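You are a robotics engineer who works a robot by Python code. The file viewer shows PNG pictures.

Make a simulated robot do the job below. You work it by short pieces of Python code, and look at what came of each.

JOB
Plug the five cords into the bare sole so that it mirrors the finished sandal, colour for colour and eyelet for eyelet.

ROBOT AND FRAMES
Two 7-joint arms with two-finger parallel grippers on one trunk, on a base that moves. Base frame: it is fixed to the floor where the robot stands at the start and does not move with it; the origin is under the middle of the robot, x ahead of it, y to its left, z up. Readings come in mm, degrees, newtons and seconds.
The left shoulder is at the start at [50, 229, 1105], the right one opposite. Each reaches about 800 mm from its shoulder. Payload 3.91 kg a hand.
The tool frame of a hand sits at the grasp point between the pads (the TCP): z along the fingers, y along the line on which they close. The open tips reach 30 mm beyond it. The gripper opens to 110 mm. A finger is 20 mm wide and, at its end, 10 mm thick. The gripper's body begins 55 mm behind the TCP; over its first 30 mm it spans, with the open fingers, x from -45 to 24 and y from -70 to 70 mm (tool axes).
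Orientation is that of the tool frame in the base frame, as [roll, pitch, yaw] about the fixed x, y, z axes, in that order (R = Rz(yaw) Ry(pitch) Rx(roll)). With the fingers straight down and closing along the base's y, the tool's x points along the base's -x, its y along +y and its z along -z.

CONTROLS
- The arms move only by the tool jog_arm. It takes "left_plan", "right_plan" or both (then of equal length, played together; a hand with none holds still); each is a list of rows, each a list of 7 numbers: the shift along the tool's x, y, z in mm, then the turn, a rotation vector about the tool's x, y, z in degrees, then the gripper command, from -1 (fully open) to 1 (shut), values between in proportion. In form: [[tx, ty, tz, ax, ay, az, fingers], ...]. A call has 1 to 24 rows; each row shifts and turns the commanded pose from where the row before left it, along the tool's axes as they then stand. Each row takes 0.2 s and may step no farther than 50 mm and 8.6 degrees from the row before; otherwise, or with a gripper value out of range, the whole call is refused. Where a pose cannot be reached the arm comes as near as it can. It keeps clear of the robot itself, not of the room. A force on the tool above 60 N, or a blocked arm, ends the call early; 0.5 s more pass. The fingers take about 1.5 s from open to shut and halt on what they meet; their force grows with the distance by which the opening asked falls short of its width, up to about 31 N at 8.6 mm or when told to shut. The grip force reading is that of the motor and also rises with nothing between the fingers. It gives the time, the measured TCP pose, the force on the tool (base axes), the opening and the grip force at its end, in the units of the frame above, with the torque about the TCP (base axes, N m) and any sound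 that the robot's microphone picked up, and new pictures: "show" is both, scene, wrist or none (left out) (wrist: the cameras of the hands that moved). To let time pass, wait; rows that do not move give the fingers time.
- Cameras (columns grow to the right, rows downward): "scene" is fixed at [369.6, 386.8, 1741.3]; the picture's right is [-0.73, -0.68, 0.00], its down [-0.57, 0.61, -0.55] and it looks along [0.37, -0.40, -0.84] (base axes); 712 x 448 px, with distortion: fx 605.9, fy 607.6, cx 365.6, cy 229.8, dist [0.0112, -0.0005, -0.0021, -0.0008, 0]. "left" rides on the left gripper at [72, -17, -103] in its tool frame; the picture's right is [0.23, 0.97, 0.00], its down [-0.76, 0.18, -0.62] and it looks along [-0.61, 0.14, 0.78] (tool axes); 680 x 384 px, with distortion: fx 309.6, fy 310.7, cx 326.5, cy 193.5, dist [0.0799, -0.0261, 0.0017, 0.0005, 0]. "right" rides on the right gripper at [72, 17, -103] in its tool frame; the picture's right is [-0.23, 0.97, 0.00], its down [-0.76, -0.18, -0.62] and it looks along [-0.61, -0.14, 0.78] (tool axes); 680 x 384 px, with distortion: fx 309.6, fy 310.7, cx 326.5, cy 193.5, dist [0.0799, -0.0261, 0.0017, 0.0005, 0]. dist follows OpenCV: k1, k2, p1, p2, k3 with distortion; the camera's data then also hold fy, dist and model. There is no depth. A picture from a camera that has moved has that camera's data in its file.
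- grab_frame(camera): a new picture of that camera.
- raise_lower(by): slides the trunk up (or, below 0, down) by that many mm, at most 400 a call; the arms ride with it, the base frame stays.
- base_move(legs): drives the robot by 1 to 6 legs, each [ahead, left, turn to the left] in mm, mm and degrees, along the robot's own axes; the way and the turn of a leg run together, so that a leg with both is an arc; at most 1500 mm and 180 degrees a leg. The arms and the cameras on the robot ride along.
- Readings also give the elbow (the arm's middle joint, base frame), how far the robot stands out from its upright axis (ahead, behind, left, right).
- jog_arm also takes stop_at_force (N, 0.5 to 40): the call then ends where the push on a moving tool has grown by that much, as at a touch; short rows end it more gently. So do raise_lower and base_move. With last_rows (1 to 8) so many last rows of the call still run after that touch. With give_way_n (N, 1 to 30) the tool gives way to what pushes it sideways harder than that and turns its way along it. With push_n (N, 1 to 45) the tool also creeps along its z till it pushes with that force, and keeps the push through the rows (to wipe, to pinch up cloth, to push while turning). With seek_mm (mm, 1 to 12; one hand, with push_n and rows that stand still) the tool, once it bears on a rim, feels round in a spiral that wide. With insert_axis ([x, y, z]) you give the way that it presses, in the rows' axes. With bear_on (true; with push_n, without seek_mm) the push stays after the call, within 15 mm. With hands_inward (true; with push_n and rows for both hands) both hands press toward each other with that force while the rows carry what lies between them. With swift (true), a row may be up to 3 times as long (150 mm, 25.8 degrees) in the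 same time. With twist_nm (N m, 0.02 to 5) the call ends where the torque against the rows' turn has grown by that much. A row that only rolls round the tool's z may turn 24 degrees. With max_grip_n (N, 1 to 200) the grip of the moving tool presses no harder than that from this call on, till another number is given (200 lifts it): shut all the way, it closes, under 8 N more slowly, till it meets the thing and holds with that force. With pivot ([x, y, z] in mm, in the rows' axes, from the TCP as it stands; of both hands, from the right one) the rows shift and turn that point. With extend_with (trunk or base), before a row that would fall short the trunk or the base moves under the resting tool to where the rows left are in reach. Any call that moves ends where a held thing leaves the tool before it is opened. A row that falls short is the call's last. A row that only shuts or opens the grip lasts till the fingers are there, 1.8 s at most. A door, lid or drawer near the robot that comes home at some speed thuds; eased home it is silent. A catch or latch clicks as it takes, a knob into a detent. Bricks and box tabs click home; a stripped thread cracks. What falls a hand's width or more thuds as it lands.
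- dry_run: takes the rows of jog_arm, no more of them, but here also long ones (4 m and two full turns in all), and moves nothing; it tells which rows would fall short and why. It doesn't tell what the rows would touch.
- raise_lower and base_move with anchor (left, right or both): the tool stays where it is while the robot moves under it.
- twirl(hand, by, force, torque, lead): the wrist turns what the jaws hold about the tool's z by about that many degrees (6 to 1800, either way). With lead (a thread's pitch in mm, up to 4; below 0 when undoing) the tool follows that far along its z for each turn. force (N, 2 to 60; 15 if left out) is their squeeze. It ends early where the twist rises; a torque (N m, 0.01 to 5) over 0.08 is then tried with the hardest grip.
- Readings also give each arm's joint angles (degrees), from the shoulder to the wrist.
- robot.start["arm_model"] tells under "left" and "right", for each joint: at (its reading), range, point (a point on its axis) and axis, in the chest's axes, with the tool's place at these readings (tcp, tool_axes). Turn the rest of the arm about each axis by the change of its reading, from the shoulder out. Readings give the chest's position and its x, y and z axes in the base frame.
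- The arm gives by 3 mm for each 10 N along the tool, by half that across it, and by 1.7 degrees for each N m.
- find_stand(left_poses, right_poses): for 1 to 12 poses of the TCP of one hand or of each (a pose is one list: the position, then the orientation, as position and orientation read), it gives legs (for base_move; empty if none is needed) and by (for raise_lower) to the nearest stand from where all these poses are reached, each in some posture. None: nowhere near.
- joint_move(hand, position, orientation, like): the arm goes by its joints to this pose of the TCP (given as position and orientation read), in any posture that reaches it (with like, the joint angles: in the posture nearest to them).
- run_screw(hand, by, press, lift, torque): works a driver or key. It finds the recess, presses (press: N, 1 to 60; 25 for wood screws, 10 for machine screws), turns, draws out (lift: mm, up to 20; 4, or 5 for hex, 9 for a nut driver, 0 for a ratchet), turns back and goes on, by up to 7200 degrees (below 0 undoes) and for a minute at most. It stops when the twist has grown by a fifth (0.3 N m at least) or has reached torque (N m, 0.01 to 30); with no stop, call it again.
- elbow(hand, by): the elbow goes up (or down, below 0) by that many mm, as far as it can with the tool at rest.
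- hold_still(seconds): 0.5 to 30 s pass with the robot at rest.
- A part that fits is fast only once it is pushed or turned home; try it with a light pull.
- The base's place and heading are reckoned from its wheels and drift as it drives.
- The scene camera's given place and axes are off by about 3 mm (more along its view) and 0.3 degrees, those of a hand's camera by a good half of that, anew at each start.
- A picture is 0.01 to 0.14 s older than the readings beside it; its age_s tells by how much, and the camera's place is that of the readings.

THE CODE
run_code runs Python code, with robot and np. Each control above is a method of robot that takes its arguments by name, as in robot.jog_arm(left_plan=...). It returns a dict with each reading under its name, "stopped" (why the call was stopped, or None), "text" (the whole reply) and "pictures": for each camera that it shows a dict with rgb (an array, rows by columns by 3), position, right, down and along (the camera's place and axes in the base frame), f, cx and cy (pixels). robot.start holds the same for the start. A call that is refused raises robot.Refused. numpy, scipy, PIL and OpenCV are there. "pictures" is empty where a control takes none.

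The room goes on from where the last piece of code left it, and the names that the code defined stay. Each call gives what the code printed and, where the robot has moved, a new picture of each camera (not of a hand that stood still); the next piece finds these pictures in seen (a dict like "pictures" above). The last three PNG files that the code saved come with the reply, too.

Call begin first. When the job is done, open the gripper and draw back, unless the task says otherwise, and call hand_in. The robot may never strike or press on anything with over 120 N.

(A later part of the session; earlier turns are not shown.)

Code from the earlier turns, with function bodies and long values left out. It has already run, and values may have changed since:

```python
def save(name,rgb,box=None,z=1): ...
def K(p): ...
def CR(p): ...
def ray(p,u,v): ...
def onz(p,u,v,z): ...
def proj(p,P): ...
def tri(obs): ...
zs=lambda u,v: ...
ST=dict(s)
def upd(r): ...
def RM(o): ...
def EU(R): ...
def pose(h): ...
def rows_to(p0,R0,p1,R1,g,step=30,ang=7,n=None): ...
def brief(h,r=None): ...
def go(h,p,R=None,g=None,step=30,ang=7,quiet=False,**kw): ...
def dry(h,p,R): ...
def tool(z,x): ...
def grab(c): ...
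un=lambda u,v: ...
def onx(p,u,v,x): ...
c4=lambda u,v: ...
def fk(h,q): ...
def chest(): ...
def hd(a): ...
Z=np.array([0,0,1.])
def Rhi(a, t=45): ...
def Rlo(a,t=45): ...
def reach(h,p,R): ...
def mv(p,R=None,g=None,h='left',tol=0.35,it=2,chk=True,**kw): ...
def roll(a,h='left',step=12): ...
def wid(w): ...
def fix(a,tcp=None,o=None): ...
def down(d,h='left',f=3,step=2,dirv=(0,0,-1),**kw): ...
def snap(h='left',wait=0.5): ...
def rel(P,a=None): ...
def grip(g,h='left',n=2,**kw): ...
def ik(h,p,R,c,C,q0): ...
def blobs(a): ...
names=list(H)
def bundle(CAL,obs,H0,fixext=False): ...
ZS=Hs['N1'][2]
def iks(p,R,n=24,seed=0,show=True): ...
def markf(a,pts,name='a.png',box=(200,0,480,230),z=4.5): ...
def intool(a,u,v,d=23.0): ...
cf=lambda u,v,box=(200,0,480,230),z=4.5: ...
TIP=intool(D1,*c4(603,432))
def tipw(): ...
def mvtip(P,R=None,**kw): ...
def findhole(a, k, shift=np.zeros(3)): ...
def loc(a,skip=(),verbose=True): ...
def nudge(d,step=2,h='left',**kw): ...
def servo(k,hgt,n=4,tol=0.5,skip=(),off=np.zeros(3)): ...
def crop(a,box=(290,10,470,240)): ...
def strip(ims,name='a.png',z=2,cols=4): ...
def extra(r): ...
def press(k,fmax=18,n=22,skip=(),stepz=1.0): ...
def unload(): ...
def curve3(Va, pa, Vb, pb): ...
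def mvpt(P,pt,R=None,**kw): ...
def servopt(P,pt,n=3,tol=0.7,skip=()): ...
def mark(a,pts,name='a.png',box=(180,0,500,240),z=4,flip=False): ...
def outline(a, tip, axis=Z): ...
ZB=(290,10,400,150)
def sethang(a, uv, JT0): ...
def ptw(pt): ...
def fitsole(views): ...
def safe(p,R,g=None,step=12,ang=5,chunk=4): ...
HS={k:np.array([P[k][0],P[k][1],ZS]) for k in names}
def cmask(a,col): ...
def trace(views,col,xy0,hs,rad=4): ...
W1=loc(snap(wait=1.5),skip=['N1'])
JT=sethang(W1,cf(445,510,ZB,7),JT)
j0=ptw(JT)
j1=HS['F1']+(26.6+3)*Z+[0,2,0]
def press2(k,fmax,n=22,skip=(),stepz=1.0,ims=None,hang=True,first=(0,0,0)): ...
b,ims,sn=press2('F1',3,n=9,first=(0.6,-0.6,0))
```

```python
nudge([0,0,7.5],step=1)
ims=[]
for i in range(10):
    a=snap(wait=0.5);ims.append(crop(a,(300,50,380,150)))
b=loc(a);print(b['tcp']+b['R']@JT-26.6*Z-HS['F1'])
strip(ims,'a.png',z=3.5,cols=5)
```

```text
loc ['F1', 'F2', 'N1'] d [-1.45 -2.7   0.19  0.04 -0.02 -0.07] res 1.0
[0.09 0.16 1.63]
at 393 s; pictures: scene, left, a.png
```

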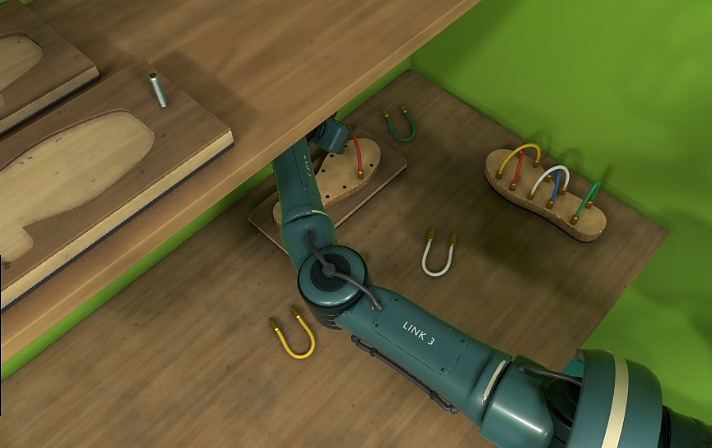

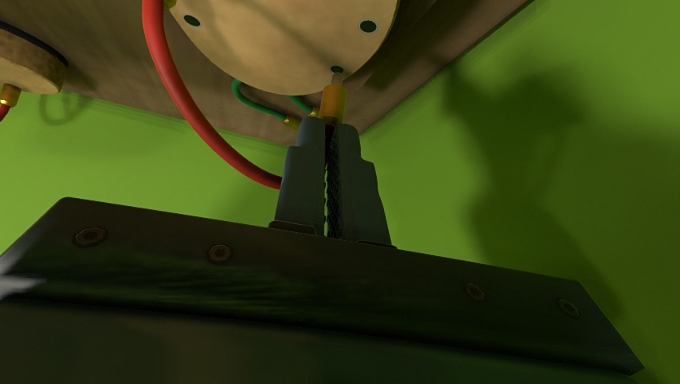

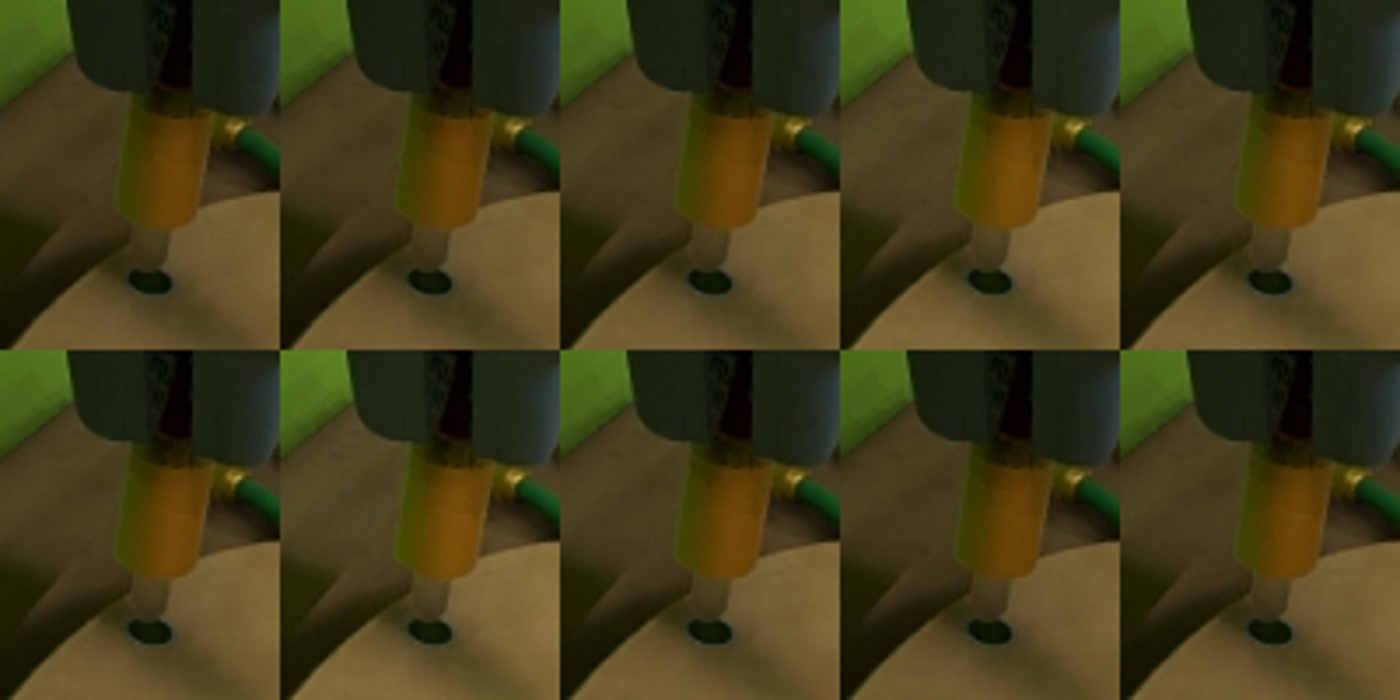

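```python
r=nudge([0.3,0,-6],step=6);print(r['left_force'],extra(r))
ims=[]
for i in range(5):
    a=snap(wait=0.5);ims.append(crop(a,(300,50,380,150)));print(ST['left_force'])
b=loc(a,skip=['F1']);print(b['tcp']+b['R']@JT-26.6*Z-HS['F1'])
strip(ims,'a.png',z=3.5,cols=5)
```

```text
[-0.1, -0.2, -0.1] []
[-0.4, -0.3, -0.2]
[-0.5, 0.1, -0.2]
[-0.5, -0.2, -0.1]
[0.0, 1.1, -0.1]
[-0.8, 0.1, 0.3]
loc ['F2', 'N1'] d [-0.17 -2.07  0.71  0.02 -0.07 -0.05] res 0.4
[ 0.61 -0.32 -4.44]
at 397 s; pictures: scene, left, a.png
```

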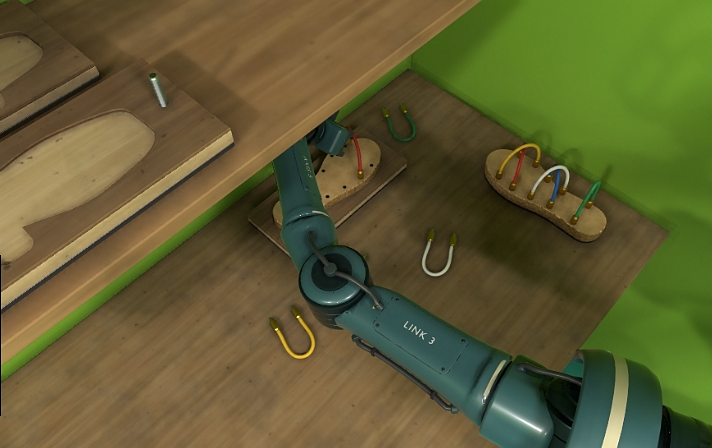

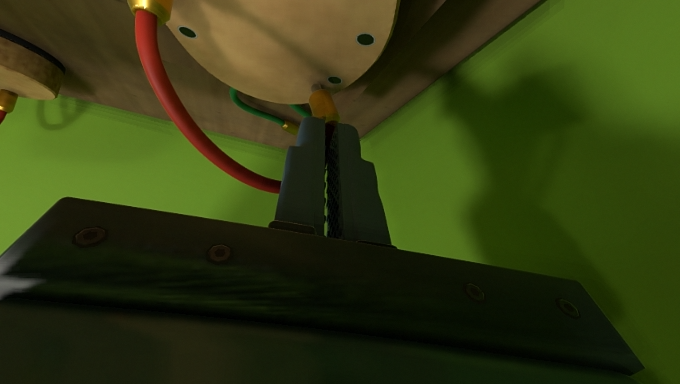

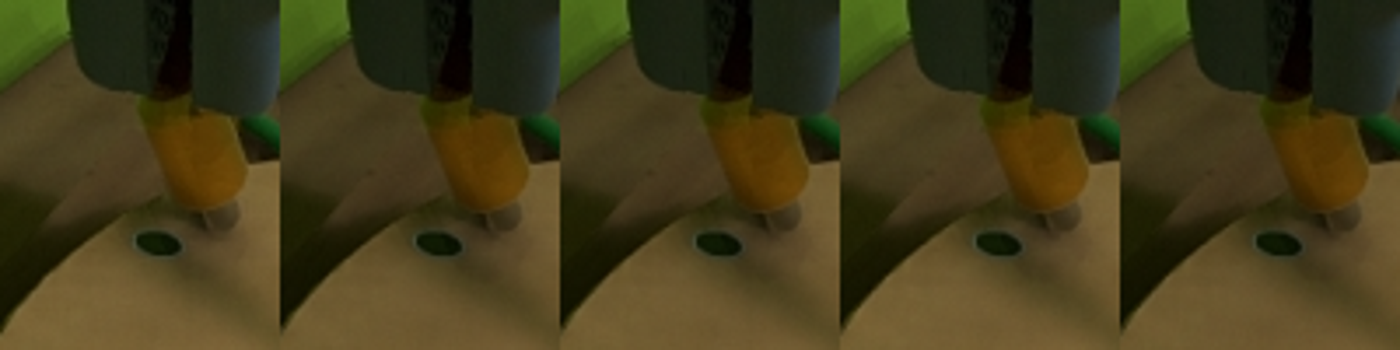

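```python
nudge([0,0,8],step=1.5)
Sp=np.array([919,-104,ZS])
mvpt(Sp+(26.6+3.5)*Z+[0,1.5,0],JT,Rlo(-87,44),it=0,step=2,ang=1.5)
b=servopt(Sp+(26.6+1.5)*Z,JT,n=2,tol=0.8)
ims=[crop(b,(290,40,390,170))]
b=servopt(Sp+(26.6-0.2)*Z+[-1.5,0,0],JT,n=1,tol=0.5);ims.append(crop(b,(290,40,390,170)))
grip(wid(8),n=1);ims.append(crop(snap(),(290,40,390,170)))
strip(ims,'a.png',z=4,cols=3)
```

```text
left t=401 p [916.4, -81.3, 925.5] o [179.8, 44.0, 93.0] F [0.0, -0.3, -0.8] w 4.0 31.2 q [55.9, 78.4, -49.6, 40.1, -59.7, 68.7, 112.7] el [631.6, 172.3, 1069.6]  
err [ 0.77  1.31 -2.54] F [0.2, -0.5, -0.9]
err [-0.29  0.19  0.12] F [-0.3, 0.1, 0.2]
err [-1.81  0.18 -1.67] F [-0.7, -0.6, 0.7]
err [-0.08 -0.05  0.11] F [-0.1, -0.3, -0.1]
left t=405 p [916.0, -81.1, 921.3] o [179.9, 44.0, 93.0] F [0.3, -0.9, -0.2] w 8.1 0.3 q [54.7, 78.7, -49.6, 40.5, -58.6, 68.0, 112.3] el [635.8, 176.4, 1066.5]
at 406 s; pictures: scene, left, a.png
```

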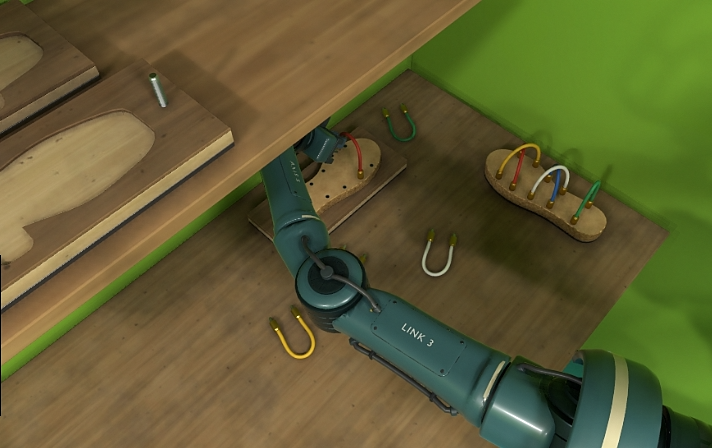

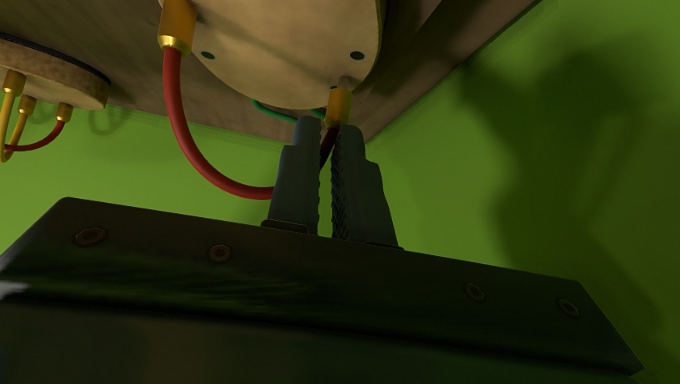

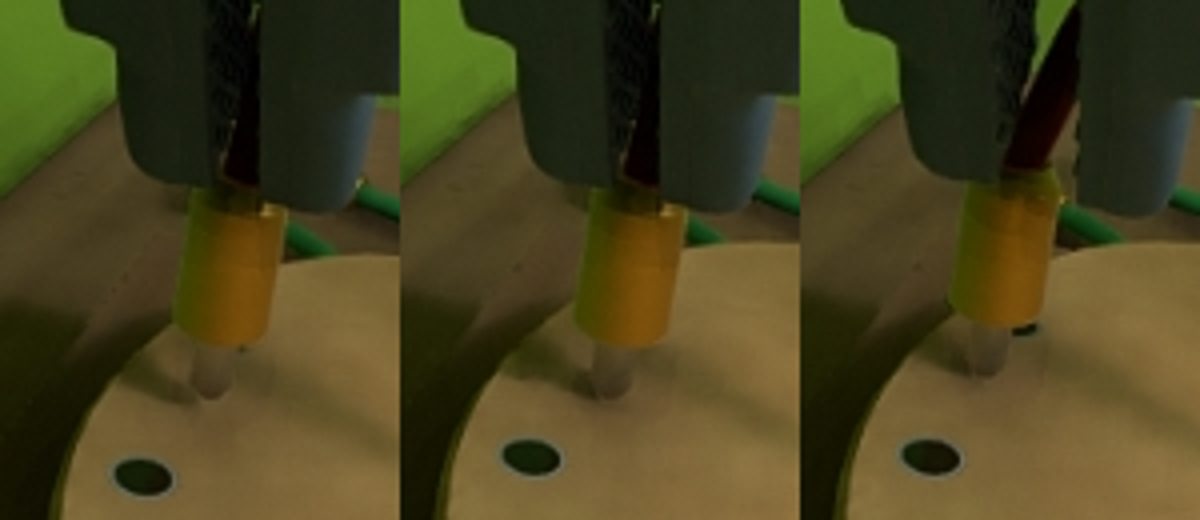

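```python
a0=loc(snap(wait=1),skip=['F1'])
nudge(2.5*hd(-87+90),step=1)
grip(wid(12),n=1);a1=loc(snap(wait=1),skip=['F1'])
grip(wid(17),n=1);a2=loc(snap(wait=1),skip=['F1'])
strip([crop(a,(290,50,390,190)) for a in(a0,a1,a2)],'a.png',z=4.6,cols=3)
```

```text
loc ['F2', 'N1'] d [-0.62 -0.7   0.3   0.02 -0.06 -0.04] res 0.5
left t=409 p [920.1, -81.1, 921.9] o [179.9, 44.0, 93.0] F [-1.1, -0.5, 0.3] w 11.9 0.1 q [55.9, 77.7, -49.5, 38.6, -59.6, 69.0, 111.6] el [635.2, 166.9, 1067.8]  
loc ['F2', 'N1'] d [-1.89 -0.38 -0.56  0.03 -0.05 -0.04] res 0.5
left t=410 p [920.1, -81.2, 921.9] o [179.9, 44.0, 93.0] F [-0.5, 0.6, -0.3] w 17.1 0.0 q [55.9, 77.7, -49.5, 38.6, -59.6, 69.0, 111.6] el [635.2, 166.9, 1067.8]  
loc ['F2', 'N1'] d [-1.92 -0.38 -0.51  0.03 -0.06 -0.04] res 0.6
at 412 s; pictures: scene, left, a.png
```

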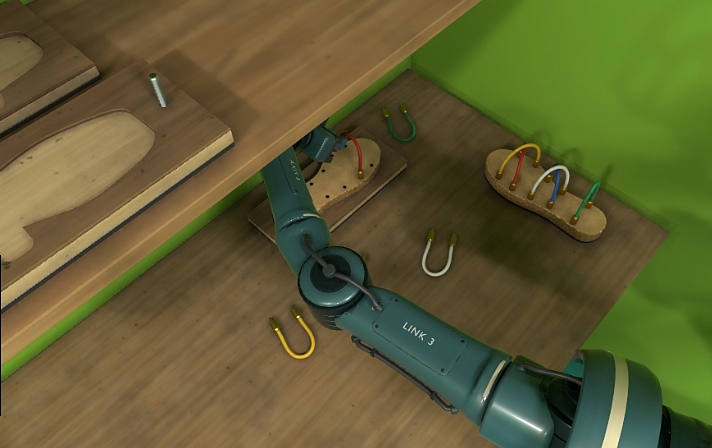

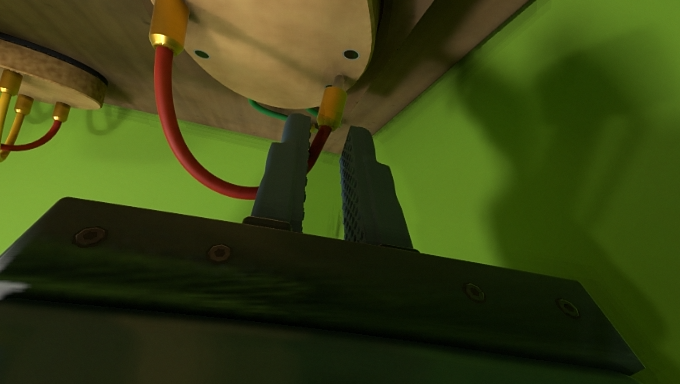

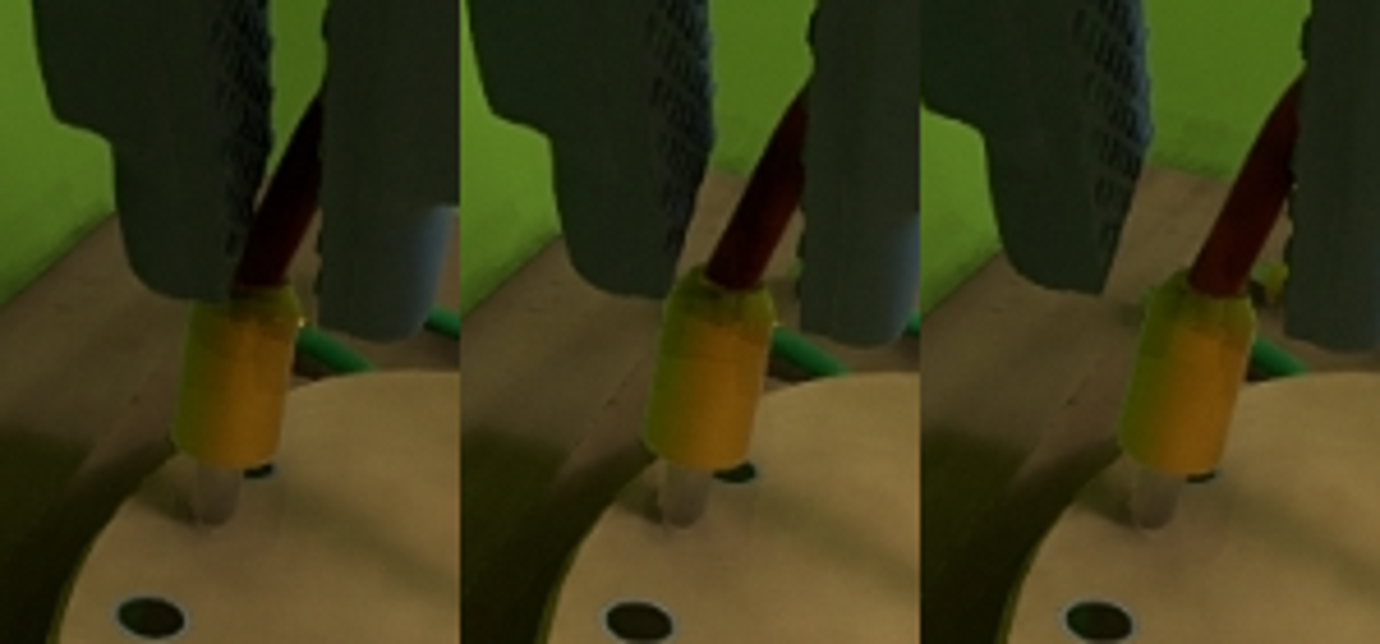

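```python
bx=(290,50,390,190)
def standing(a,uvtip,uvrear):
    c=onz(a,*uvtip,ZS+2.6);o,d=ray(a,*uvrear)
    # rear face lies 26.1 from the centre of the pin's end
    t=(c-o)@d;q=np.linalg.norm(o+t*d-c);print('tip',c,'ray gap',q)
    out=[o+(t+sg*np.sqrt(max(0,26.1**2-q*q)))*d for sg in(-1,1)]
    for X in out: print('  axis',(X-c)/np.linalg.norm(X-c))
    return c
c=standing(a2,cf(236,505,bx,4.6),cf(290,285,bx,4.6))
AH=-87;print((c-a2['tcp'])@hd(AH),(c-a2['tcp'])@hd(AH+90),c[2]-a2['tcp'][2])
markf(a2,outline(a2,c-2.6*Z),'a.png',bx,7)
```

```text
tip [ 921.98 -105.82  867.11] ray gap 23.98712186683871
  axis [-0.08  0.05  1.  ]
  axis [ 0.04 -0.68  0.73]
24.29902409869253 2.533496168987946 -54.28820533009275
at 412 s; pictures: a.png
```

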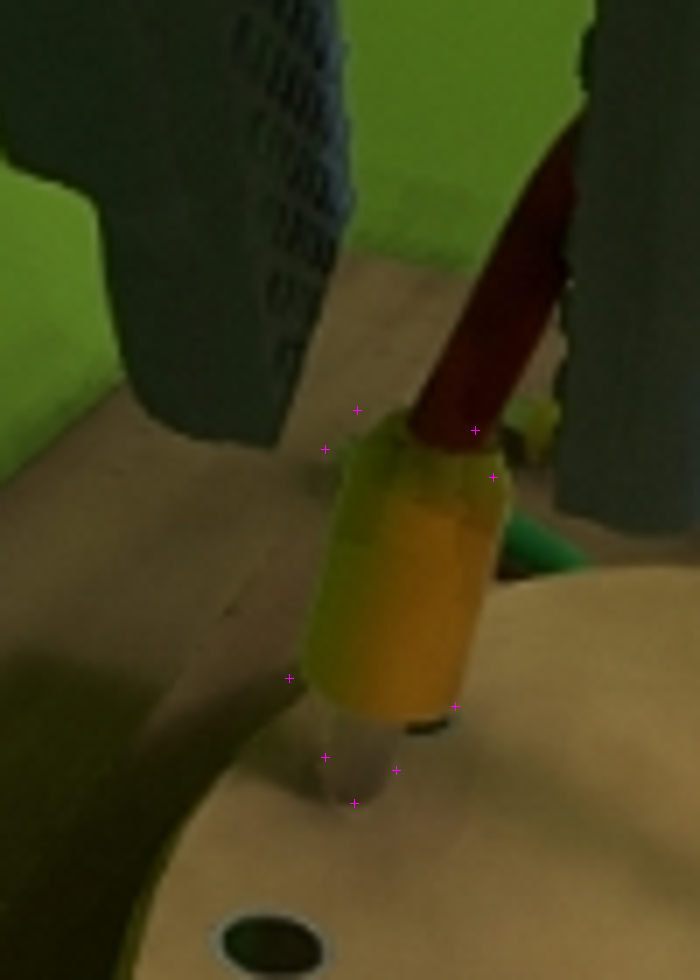

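```python
lf=hd(AH+90);ims=[]
grip(wid(19),n=1)
for d in ([0,2,-5],[1,2,-5],[2,1,-4.5],[2,0,-4.5]):
    nudge(d[0]*hd(AH)+d[1]*lf+d[2]*Z,step=2.5);a=snap(wait=0.5);ims.append(crop(a,(290,50,390,190)));print(ST['left_force'],a['tcp'])
    if np.linalg.norm(ST['left_force'])>2.5: break
strip(ims,'a.png',z=3.5,cols=4)
```

```text
left t=412 p [920.1, -81.2, 921.9] o [179.9, 44.0, 93.0] F [-0.3, 0.7, -0.2] w 19.0 0.1 q [55.9, 77.7, -49.5, 38.6, -59.6, 69.0, 111.6] el [635.2, 166.9, 1067.8]  
[0.6, 0.1, 0.3] [920.6 -80.9 915.1]
[0.3, -0.4, 0.5] [922.9 -80.1 911.2]
[-0.3, 0.2, 0.1] [923.1 -82.5 907.2]
[0.5, 0.8, -0.4] [923.6 -84.8 902.8]
at 418 s; pictures: scene, left, a.png
```

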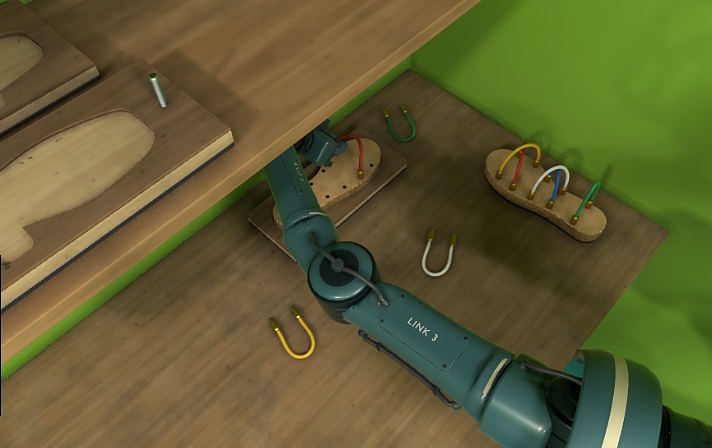

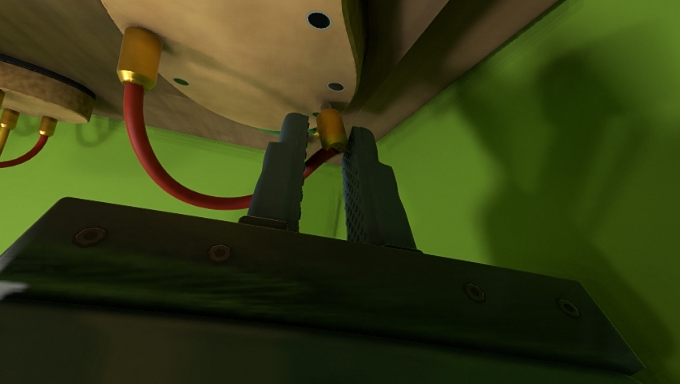

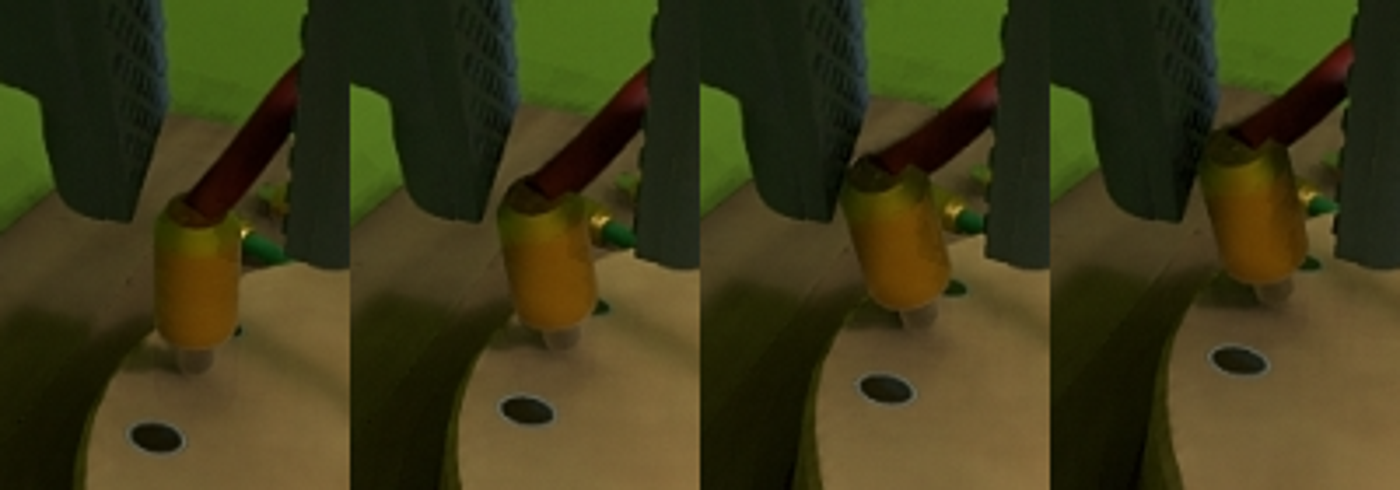

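```python
a3=loc(snap(),skip=['F1']);markf(a3,[],'a.png',(300,80,370,180),10)
```

```text
loc ['F2', 'F3', 'N1'] d [-0.4  -1.07  0.25 -0.01 -0.08  0.11] res 1.4
at 419 s; pictures: scene, a.png
```

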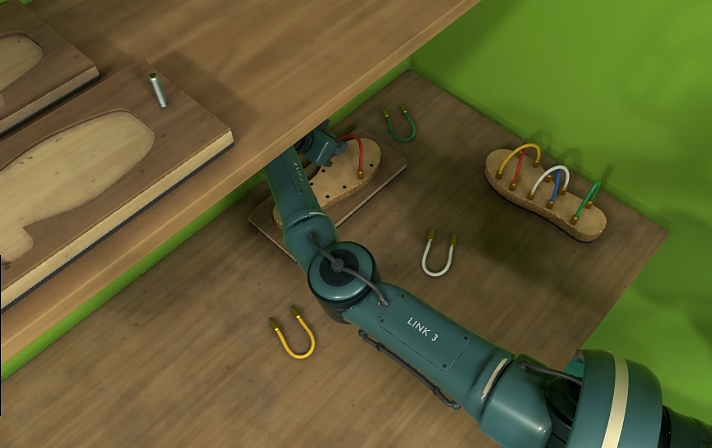

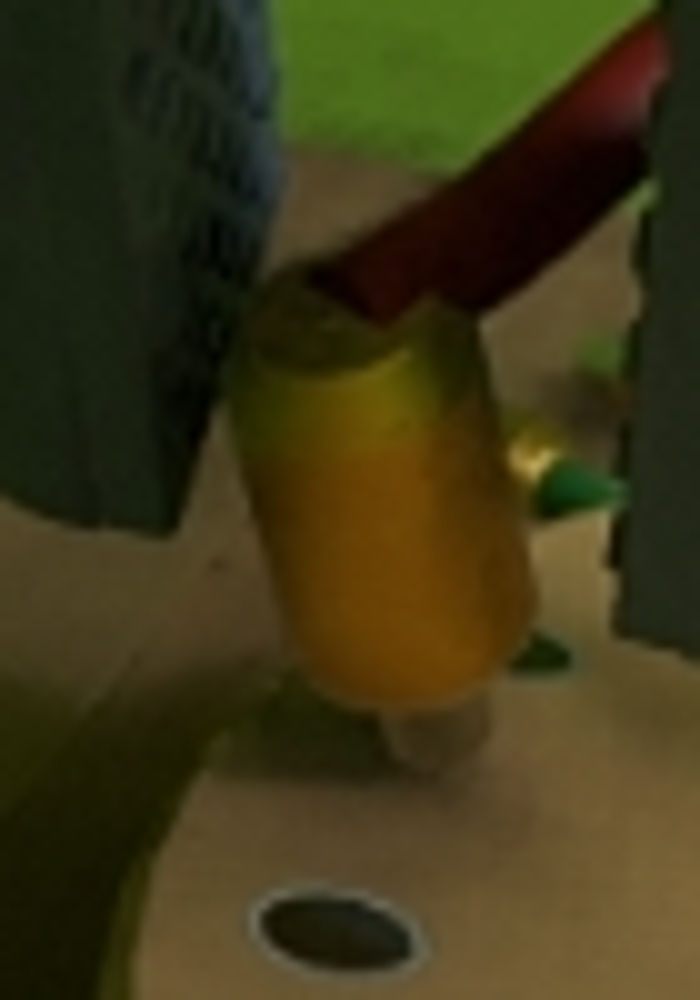

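```python
bz=(300,80,370,180)
c=standing(a3,cf(437,718,bz,10),cf(345,312,bz,10));print((c-a3['tcp'])@hd(AH),(c-a3['tcp'])@hd(AH+90),c[2]-a3['tcp'][2])
```

```text
tip [ 922.18 -104.17  867.11] ray gap 19.458601131301418
  axis [0.18 0.49 0.85]
  axis [ 0.45 -0.76  0.47]
18.127069747526587 -1.8681796808081867 -35.94245864418099
at 419 s; pictures: none, as the robot has not moved
```

```python
ims=[]
nudge(-3*hd(AH)-1.0*Z-0.5*lf,step=1.5);ims.append(crop(snap(),bz))
grip(wid(13),n=1);ims.append(crop(snap(),bz))
grip(1,n=2);a4=loc(snap(),skip=['F1']);ims.append(crop(a4,bz))
strip(ims,'b.png',z=6,cols=3);markf(a4,[],'a.png',bz,10)
```

```text
left t=421 p [922.8, -82.0, 901.0] o [179.9, 44.0, 93.0] F [0.1, 0.3, -0.2] w 13.1 0.4 q [55.9, 74.7, -49.4, 33.4, -59.7, 69.1, 108.2] el [634.8, 153.6, 1057.8]  
left t=422 p [923.2, -80.4, 902.6] o [179.8, 44.0, 93.0] F [-1.0, 1.4, 2.7] w 4.7 31.1 q [55.9, 74.8, -49.3, 33.5, -59.7, 69.2, 108.2] el [635.5, 155.9, 1057.4]  
loc ['F2', 'F3', 'N1'] d [-0.34 -1.6   0.5  -0.04 -0.04  0.31] res 1.2
at 423 s; pictures: scene, left, b.png, a.png
```

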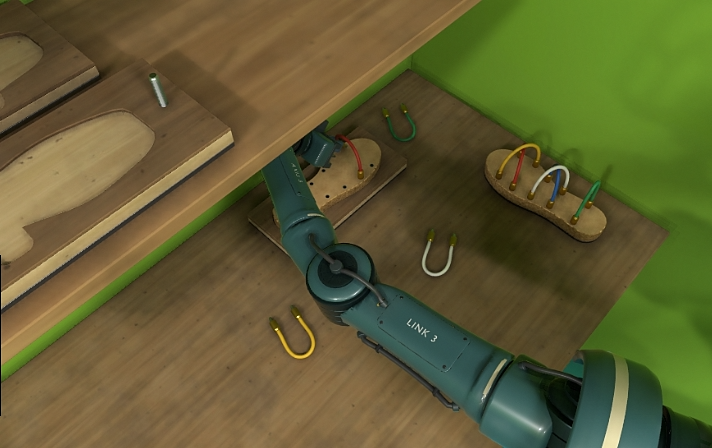

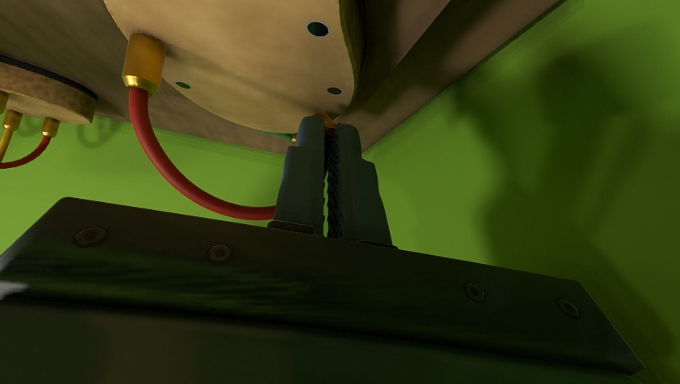

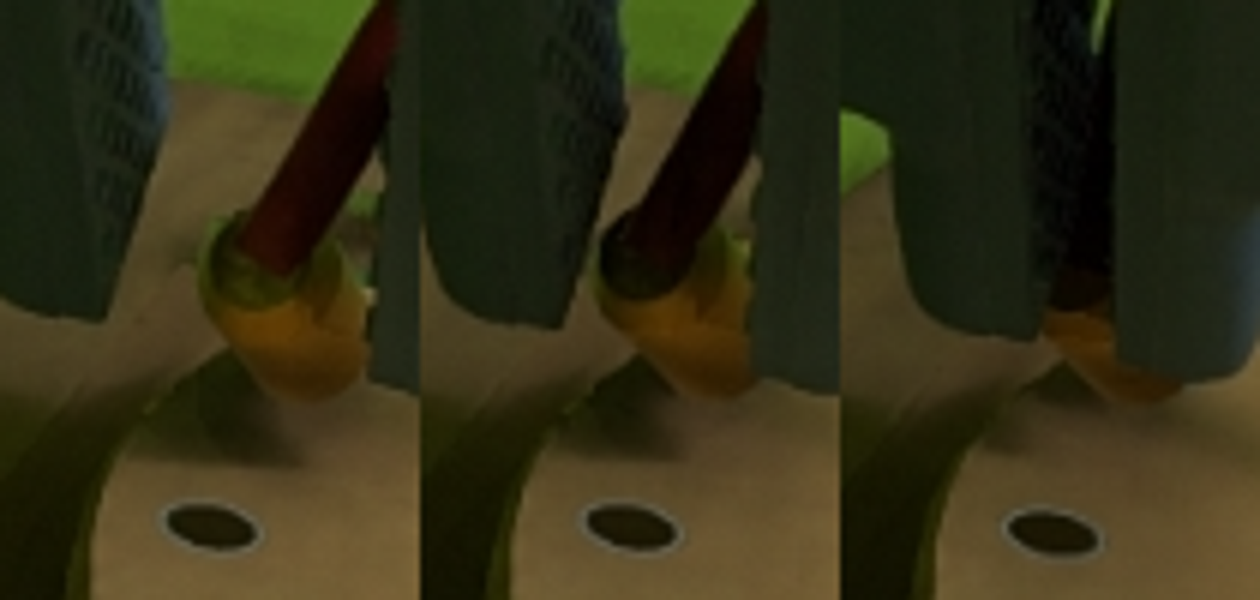

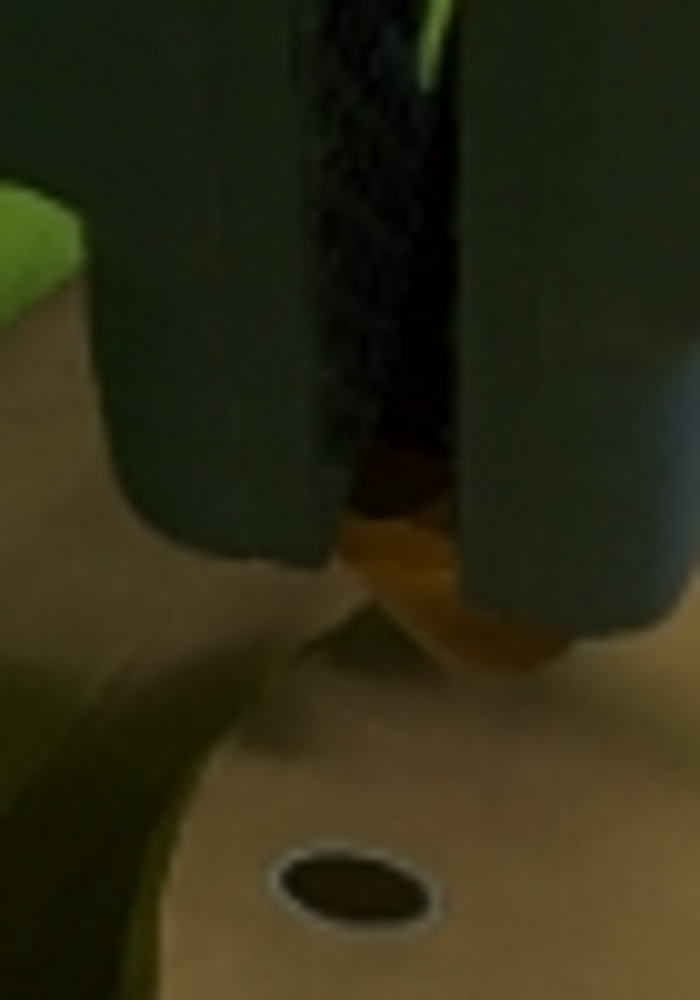

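```python
ims=[]
for d in ([-3,-2,5],[-6,-3,10],[-5,-3,10]):
    nudge(d,step=1.5);a=snap(wait=0.8);ims.append(crop(a,(270,30,400,190)));print(ST['left_force'],ST['left_width'])
W1=loc(a)
strip(ims,'b.png',z=3.5,cols=3);markf(W1,[HS[k] for k in names],'a.png',ZB,7)
```

```text
[-1.2, 0.5, -0.2] 4.6
[-0.4, 0.0, -0.9] 4.6
[0.0, 0.1, -0.5] 4.6
loc ['F1', 'F2', 'N1'] d [-0.25 -0.8  -0.97  0.03 -0.    0.02] res 0.8
at 430 s; pictures: scene, left, b.png, a.png
```

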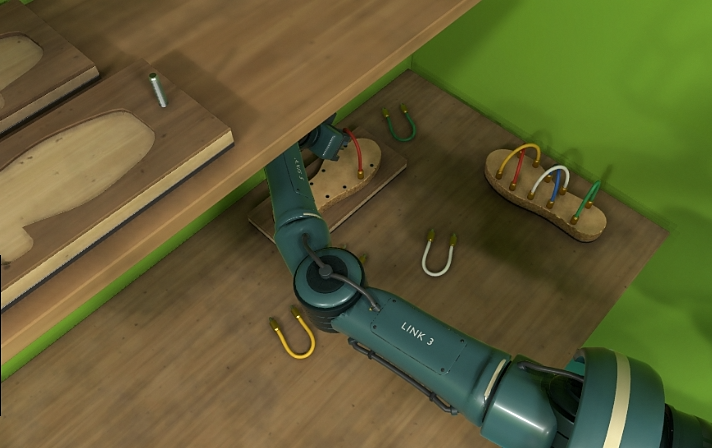

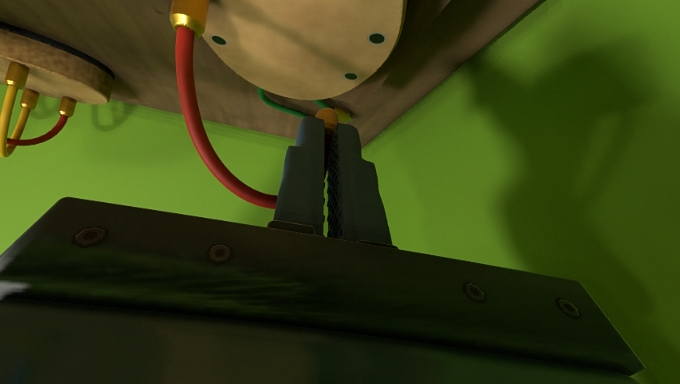

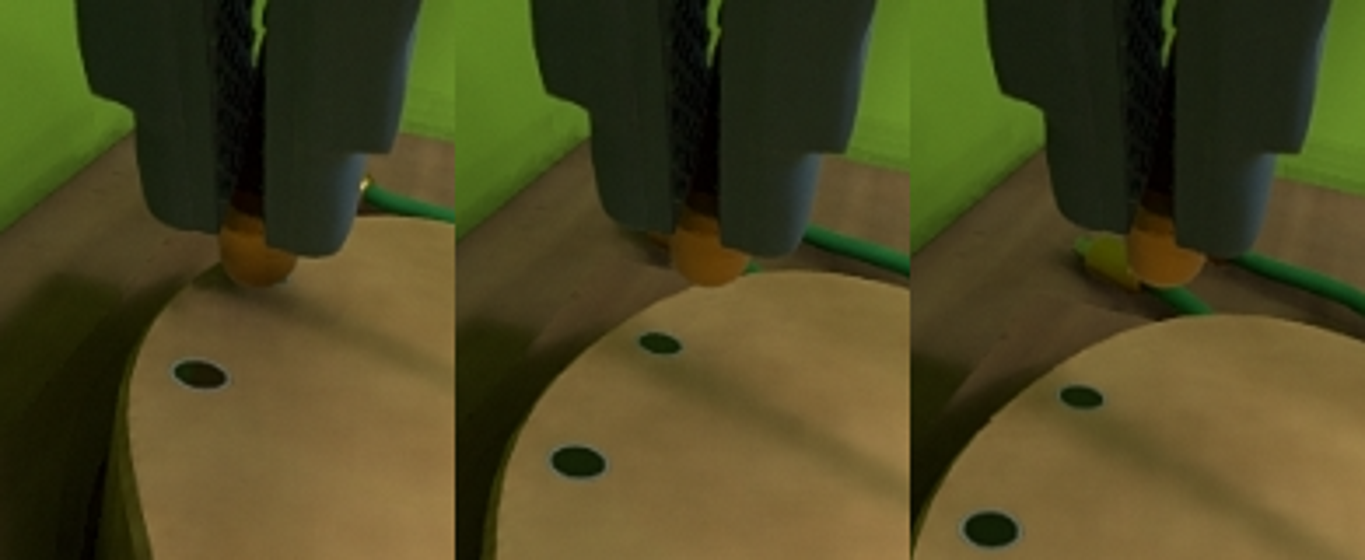

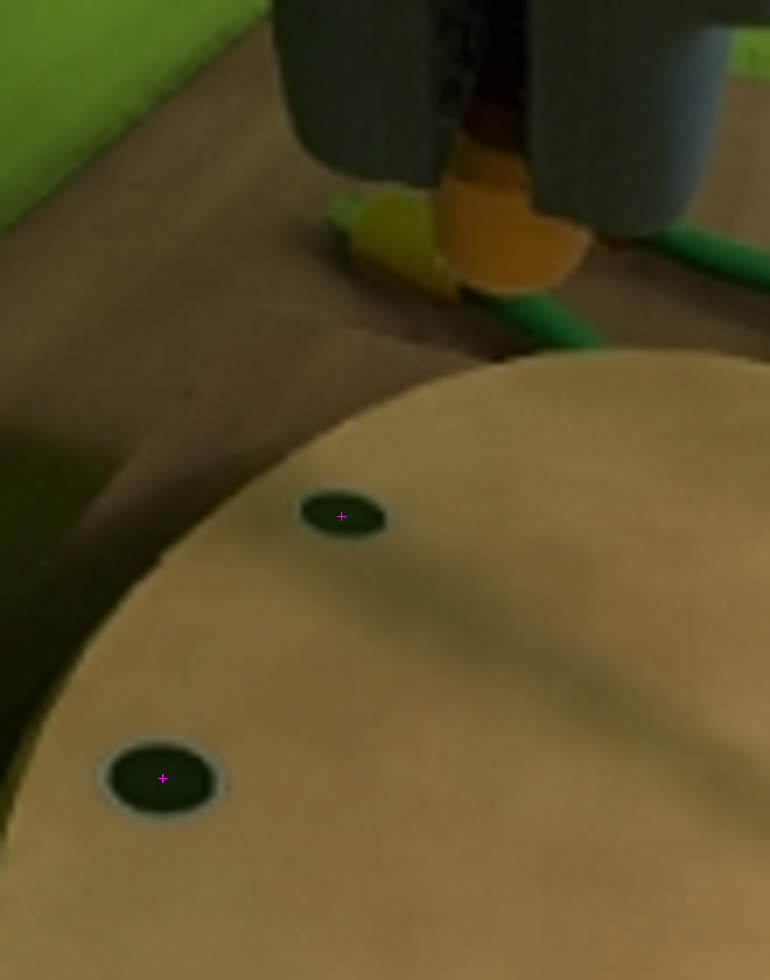

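```python
JT=np.array([2,0.8,31.]);print(ptw(JT)-[0,0,ZS])
AH=-87
mvpt([908,-106,ZS+30.5],JT,Rlo(AH,36),it=0,step=2,ang=2)
ims=[crop(snap(),bx)]
grip(wid(6),n=1);ims.append(crop(snap(wait=1),bx))
a1=loc(snap(wait=1));strip(ims,'b.png',z=4,cols=2);markf(a1,[],'a.png',bx,7)
```

```text
[ 912.09 -108.62   39.31]
left t=432 p [906.8, -90.5, 921.0] o [-179.9, 36.0, 92.5] F [0.0, 0.0, 0.5] w 4.6 31.4 q [60.0, 76.7, -52.1, 42.3, -69.9, 71.6, 119.2] el [637.1, 163.1, 1073.3]  
left t=433 p [906.6, -90.4, 921.1] o [-179.9, 36.0, 92.5] F [0.2, 0.7, -0.1] w 7.2 0.2 q [59.9, 76.8, -52.0, 42.4, -69.8, 71.6, 119.2] el [635.2, 160.8, 1075.4]  
loc ['F1', 'F2', 'N1'] d [-0.58 -1.32 -0.07 -0.03  0.06  0.1 ] res 0.6
at 435 s; pictures: scene, left, b.png, a.png
```

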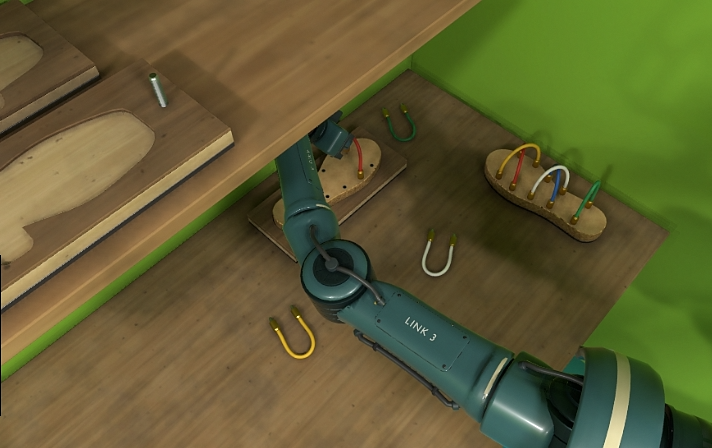

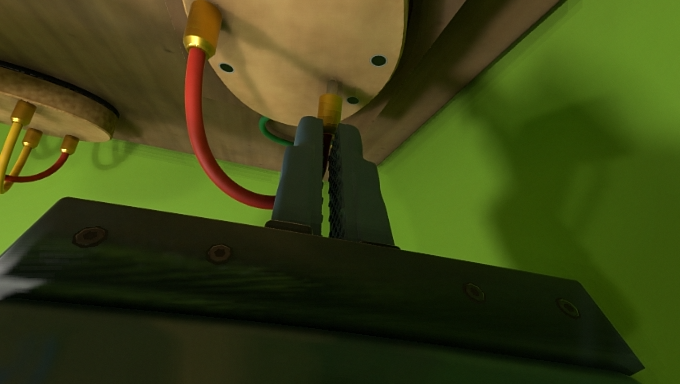

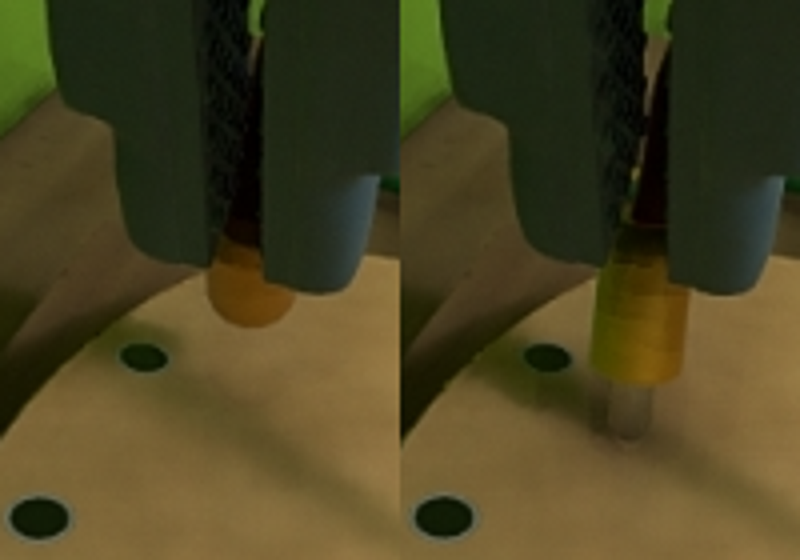

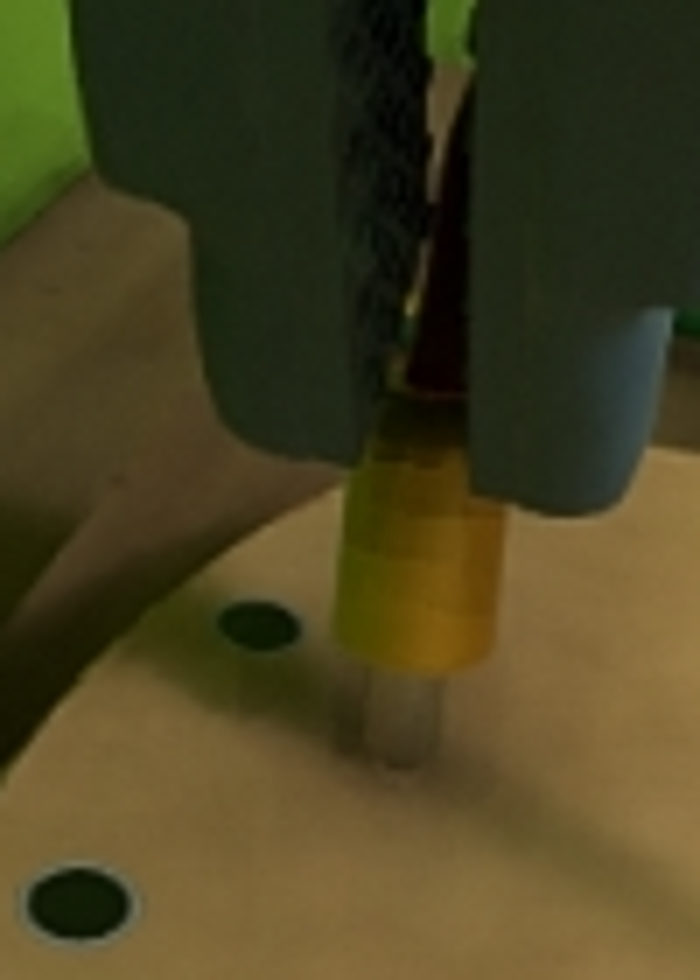

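```python
c=standing(a1,cf(403,733,bx,7),cf(437,385,bx,7));print(rel(c,a1),(c-a1['tcp'])@hd(AH),(c-a1['tcp'])@hd(AH+90),c[2]-a1['tcp'][2])
grip(wid(11),n=1);a2=snap();grip(wid(15),n=1);a3=loc(snap(wait=1))
strip([crop(a2,bx),crop(a3,bx)],'a.png',z=7,cols=2)
```

```text
tip [ 906.79 -108.73  867.11] ray gap 24.47745154735052
  axis [ 0.07 -0.1   0.99]
  axis [ 0.17 -0.71  0.68]
[17.52 -0.19 54.55] 17.909442898945695 -0.4646737990488228 -54.42470942867885
left t=436 p [906.9, -89.6, 921.5] o [-179.9, 36.0, 92.5] F [0.7, 0.1, 0.3] w 10.7 0.1 q [60.0, 76.8, -52.0, 42.3, -69.8, 71.6, 119.1] el [635.2, 160.8, 1075.4]  
left t=437 p [906.9, -89.5, 921.6] o [-179.9, 36.0, 92.5] F [0.6, -0.6, 0.4] w 14.7 0.0 q [60.0, 76.8, -52.0, 42.3, -69.8, 71.7, 119.1] el [635.2, 160.8, 1075.4]  
loc ['F1', 'F2', 'N1'] d [-0.58 -1.34 -0.07 -0.03  0.06  0.1 ] res 0.7
at 438 s; pictures: scene, left, a.png
```

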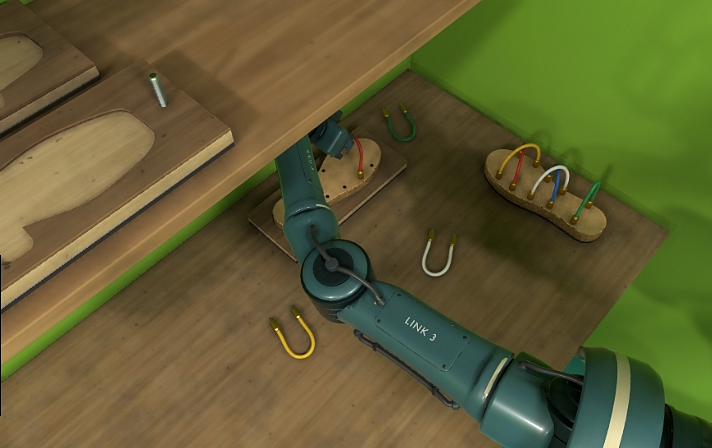

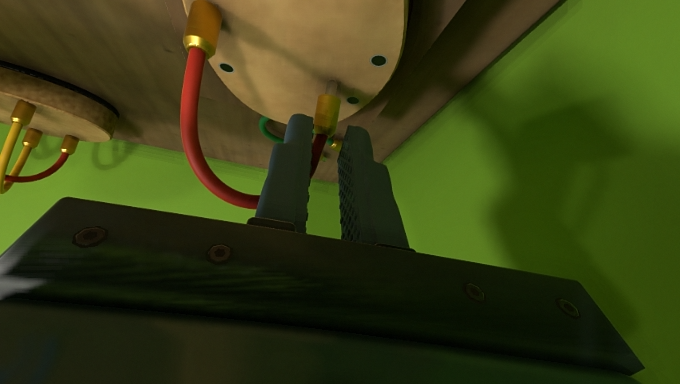

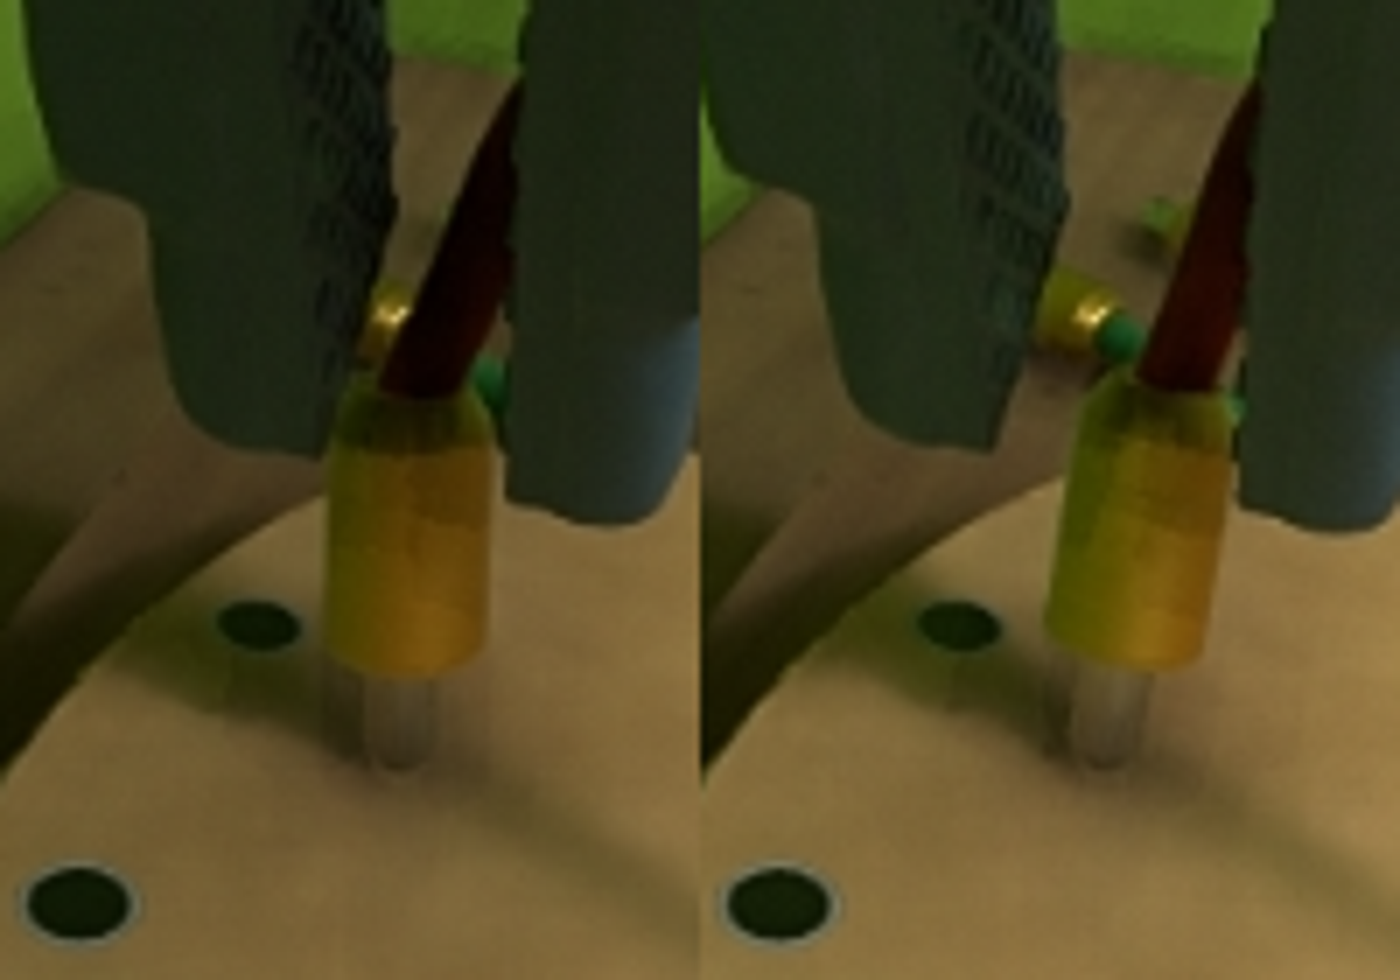

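```python
c=standing(a3,cf(408,733,bx,7),cf(478,380,bx,7))
zt=pose('left')[1][:,2];ims=[]
for d in (4*zt,4*zt-0.5*Z,4*zt-1*Z,4*zt-1*Z):
    nudge(d,step=2.5);a=snap(wait=0.5);ims.append(crop(a,(290,70,380,200)));print(ST['left_force'],a['tcp'])
    if np.linalg.norm(ST['left_force'])>2.5: break
strip(ims,'a.png',z=4,cols=4)
```

```text
tip [ 906.46 -108.9   867.11] ray gap 25.258210565702512
  axis [-0.01 -0.21  0.98]
  axis [ 0.05 -0.65  0.76]
[-0.3, -0.2, -0.3] [906.  -92.5 917.7]
[-0.1, -0.8, -0.2] [907.  -95.1 914.8]
[0.6, -0.7, 0.0] [906.1 -96.6 909.1]
[-0.2, -0.5, 0.3] [906.1 -99.7 906.2]
at 443 s; pictures: scene, left, a.png
```

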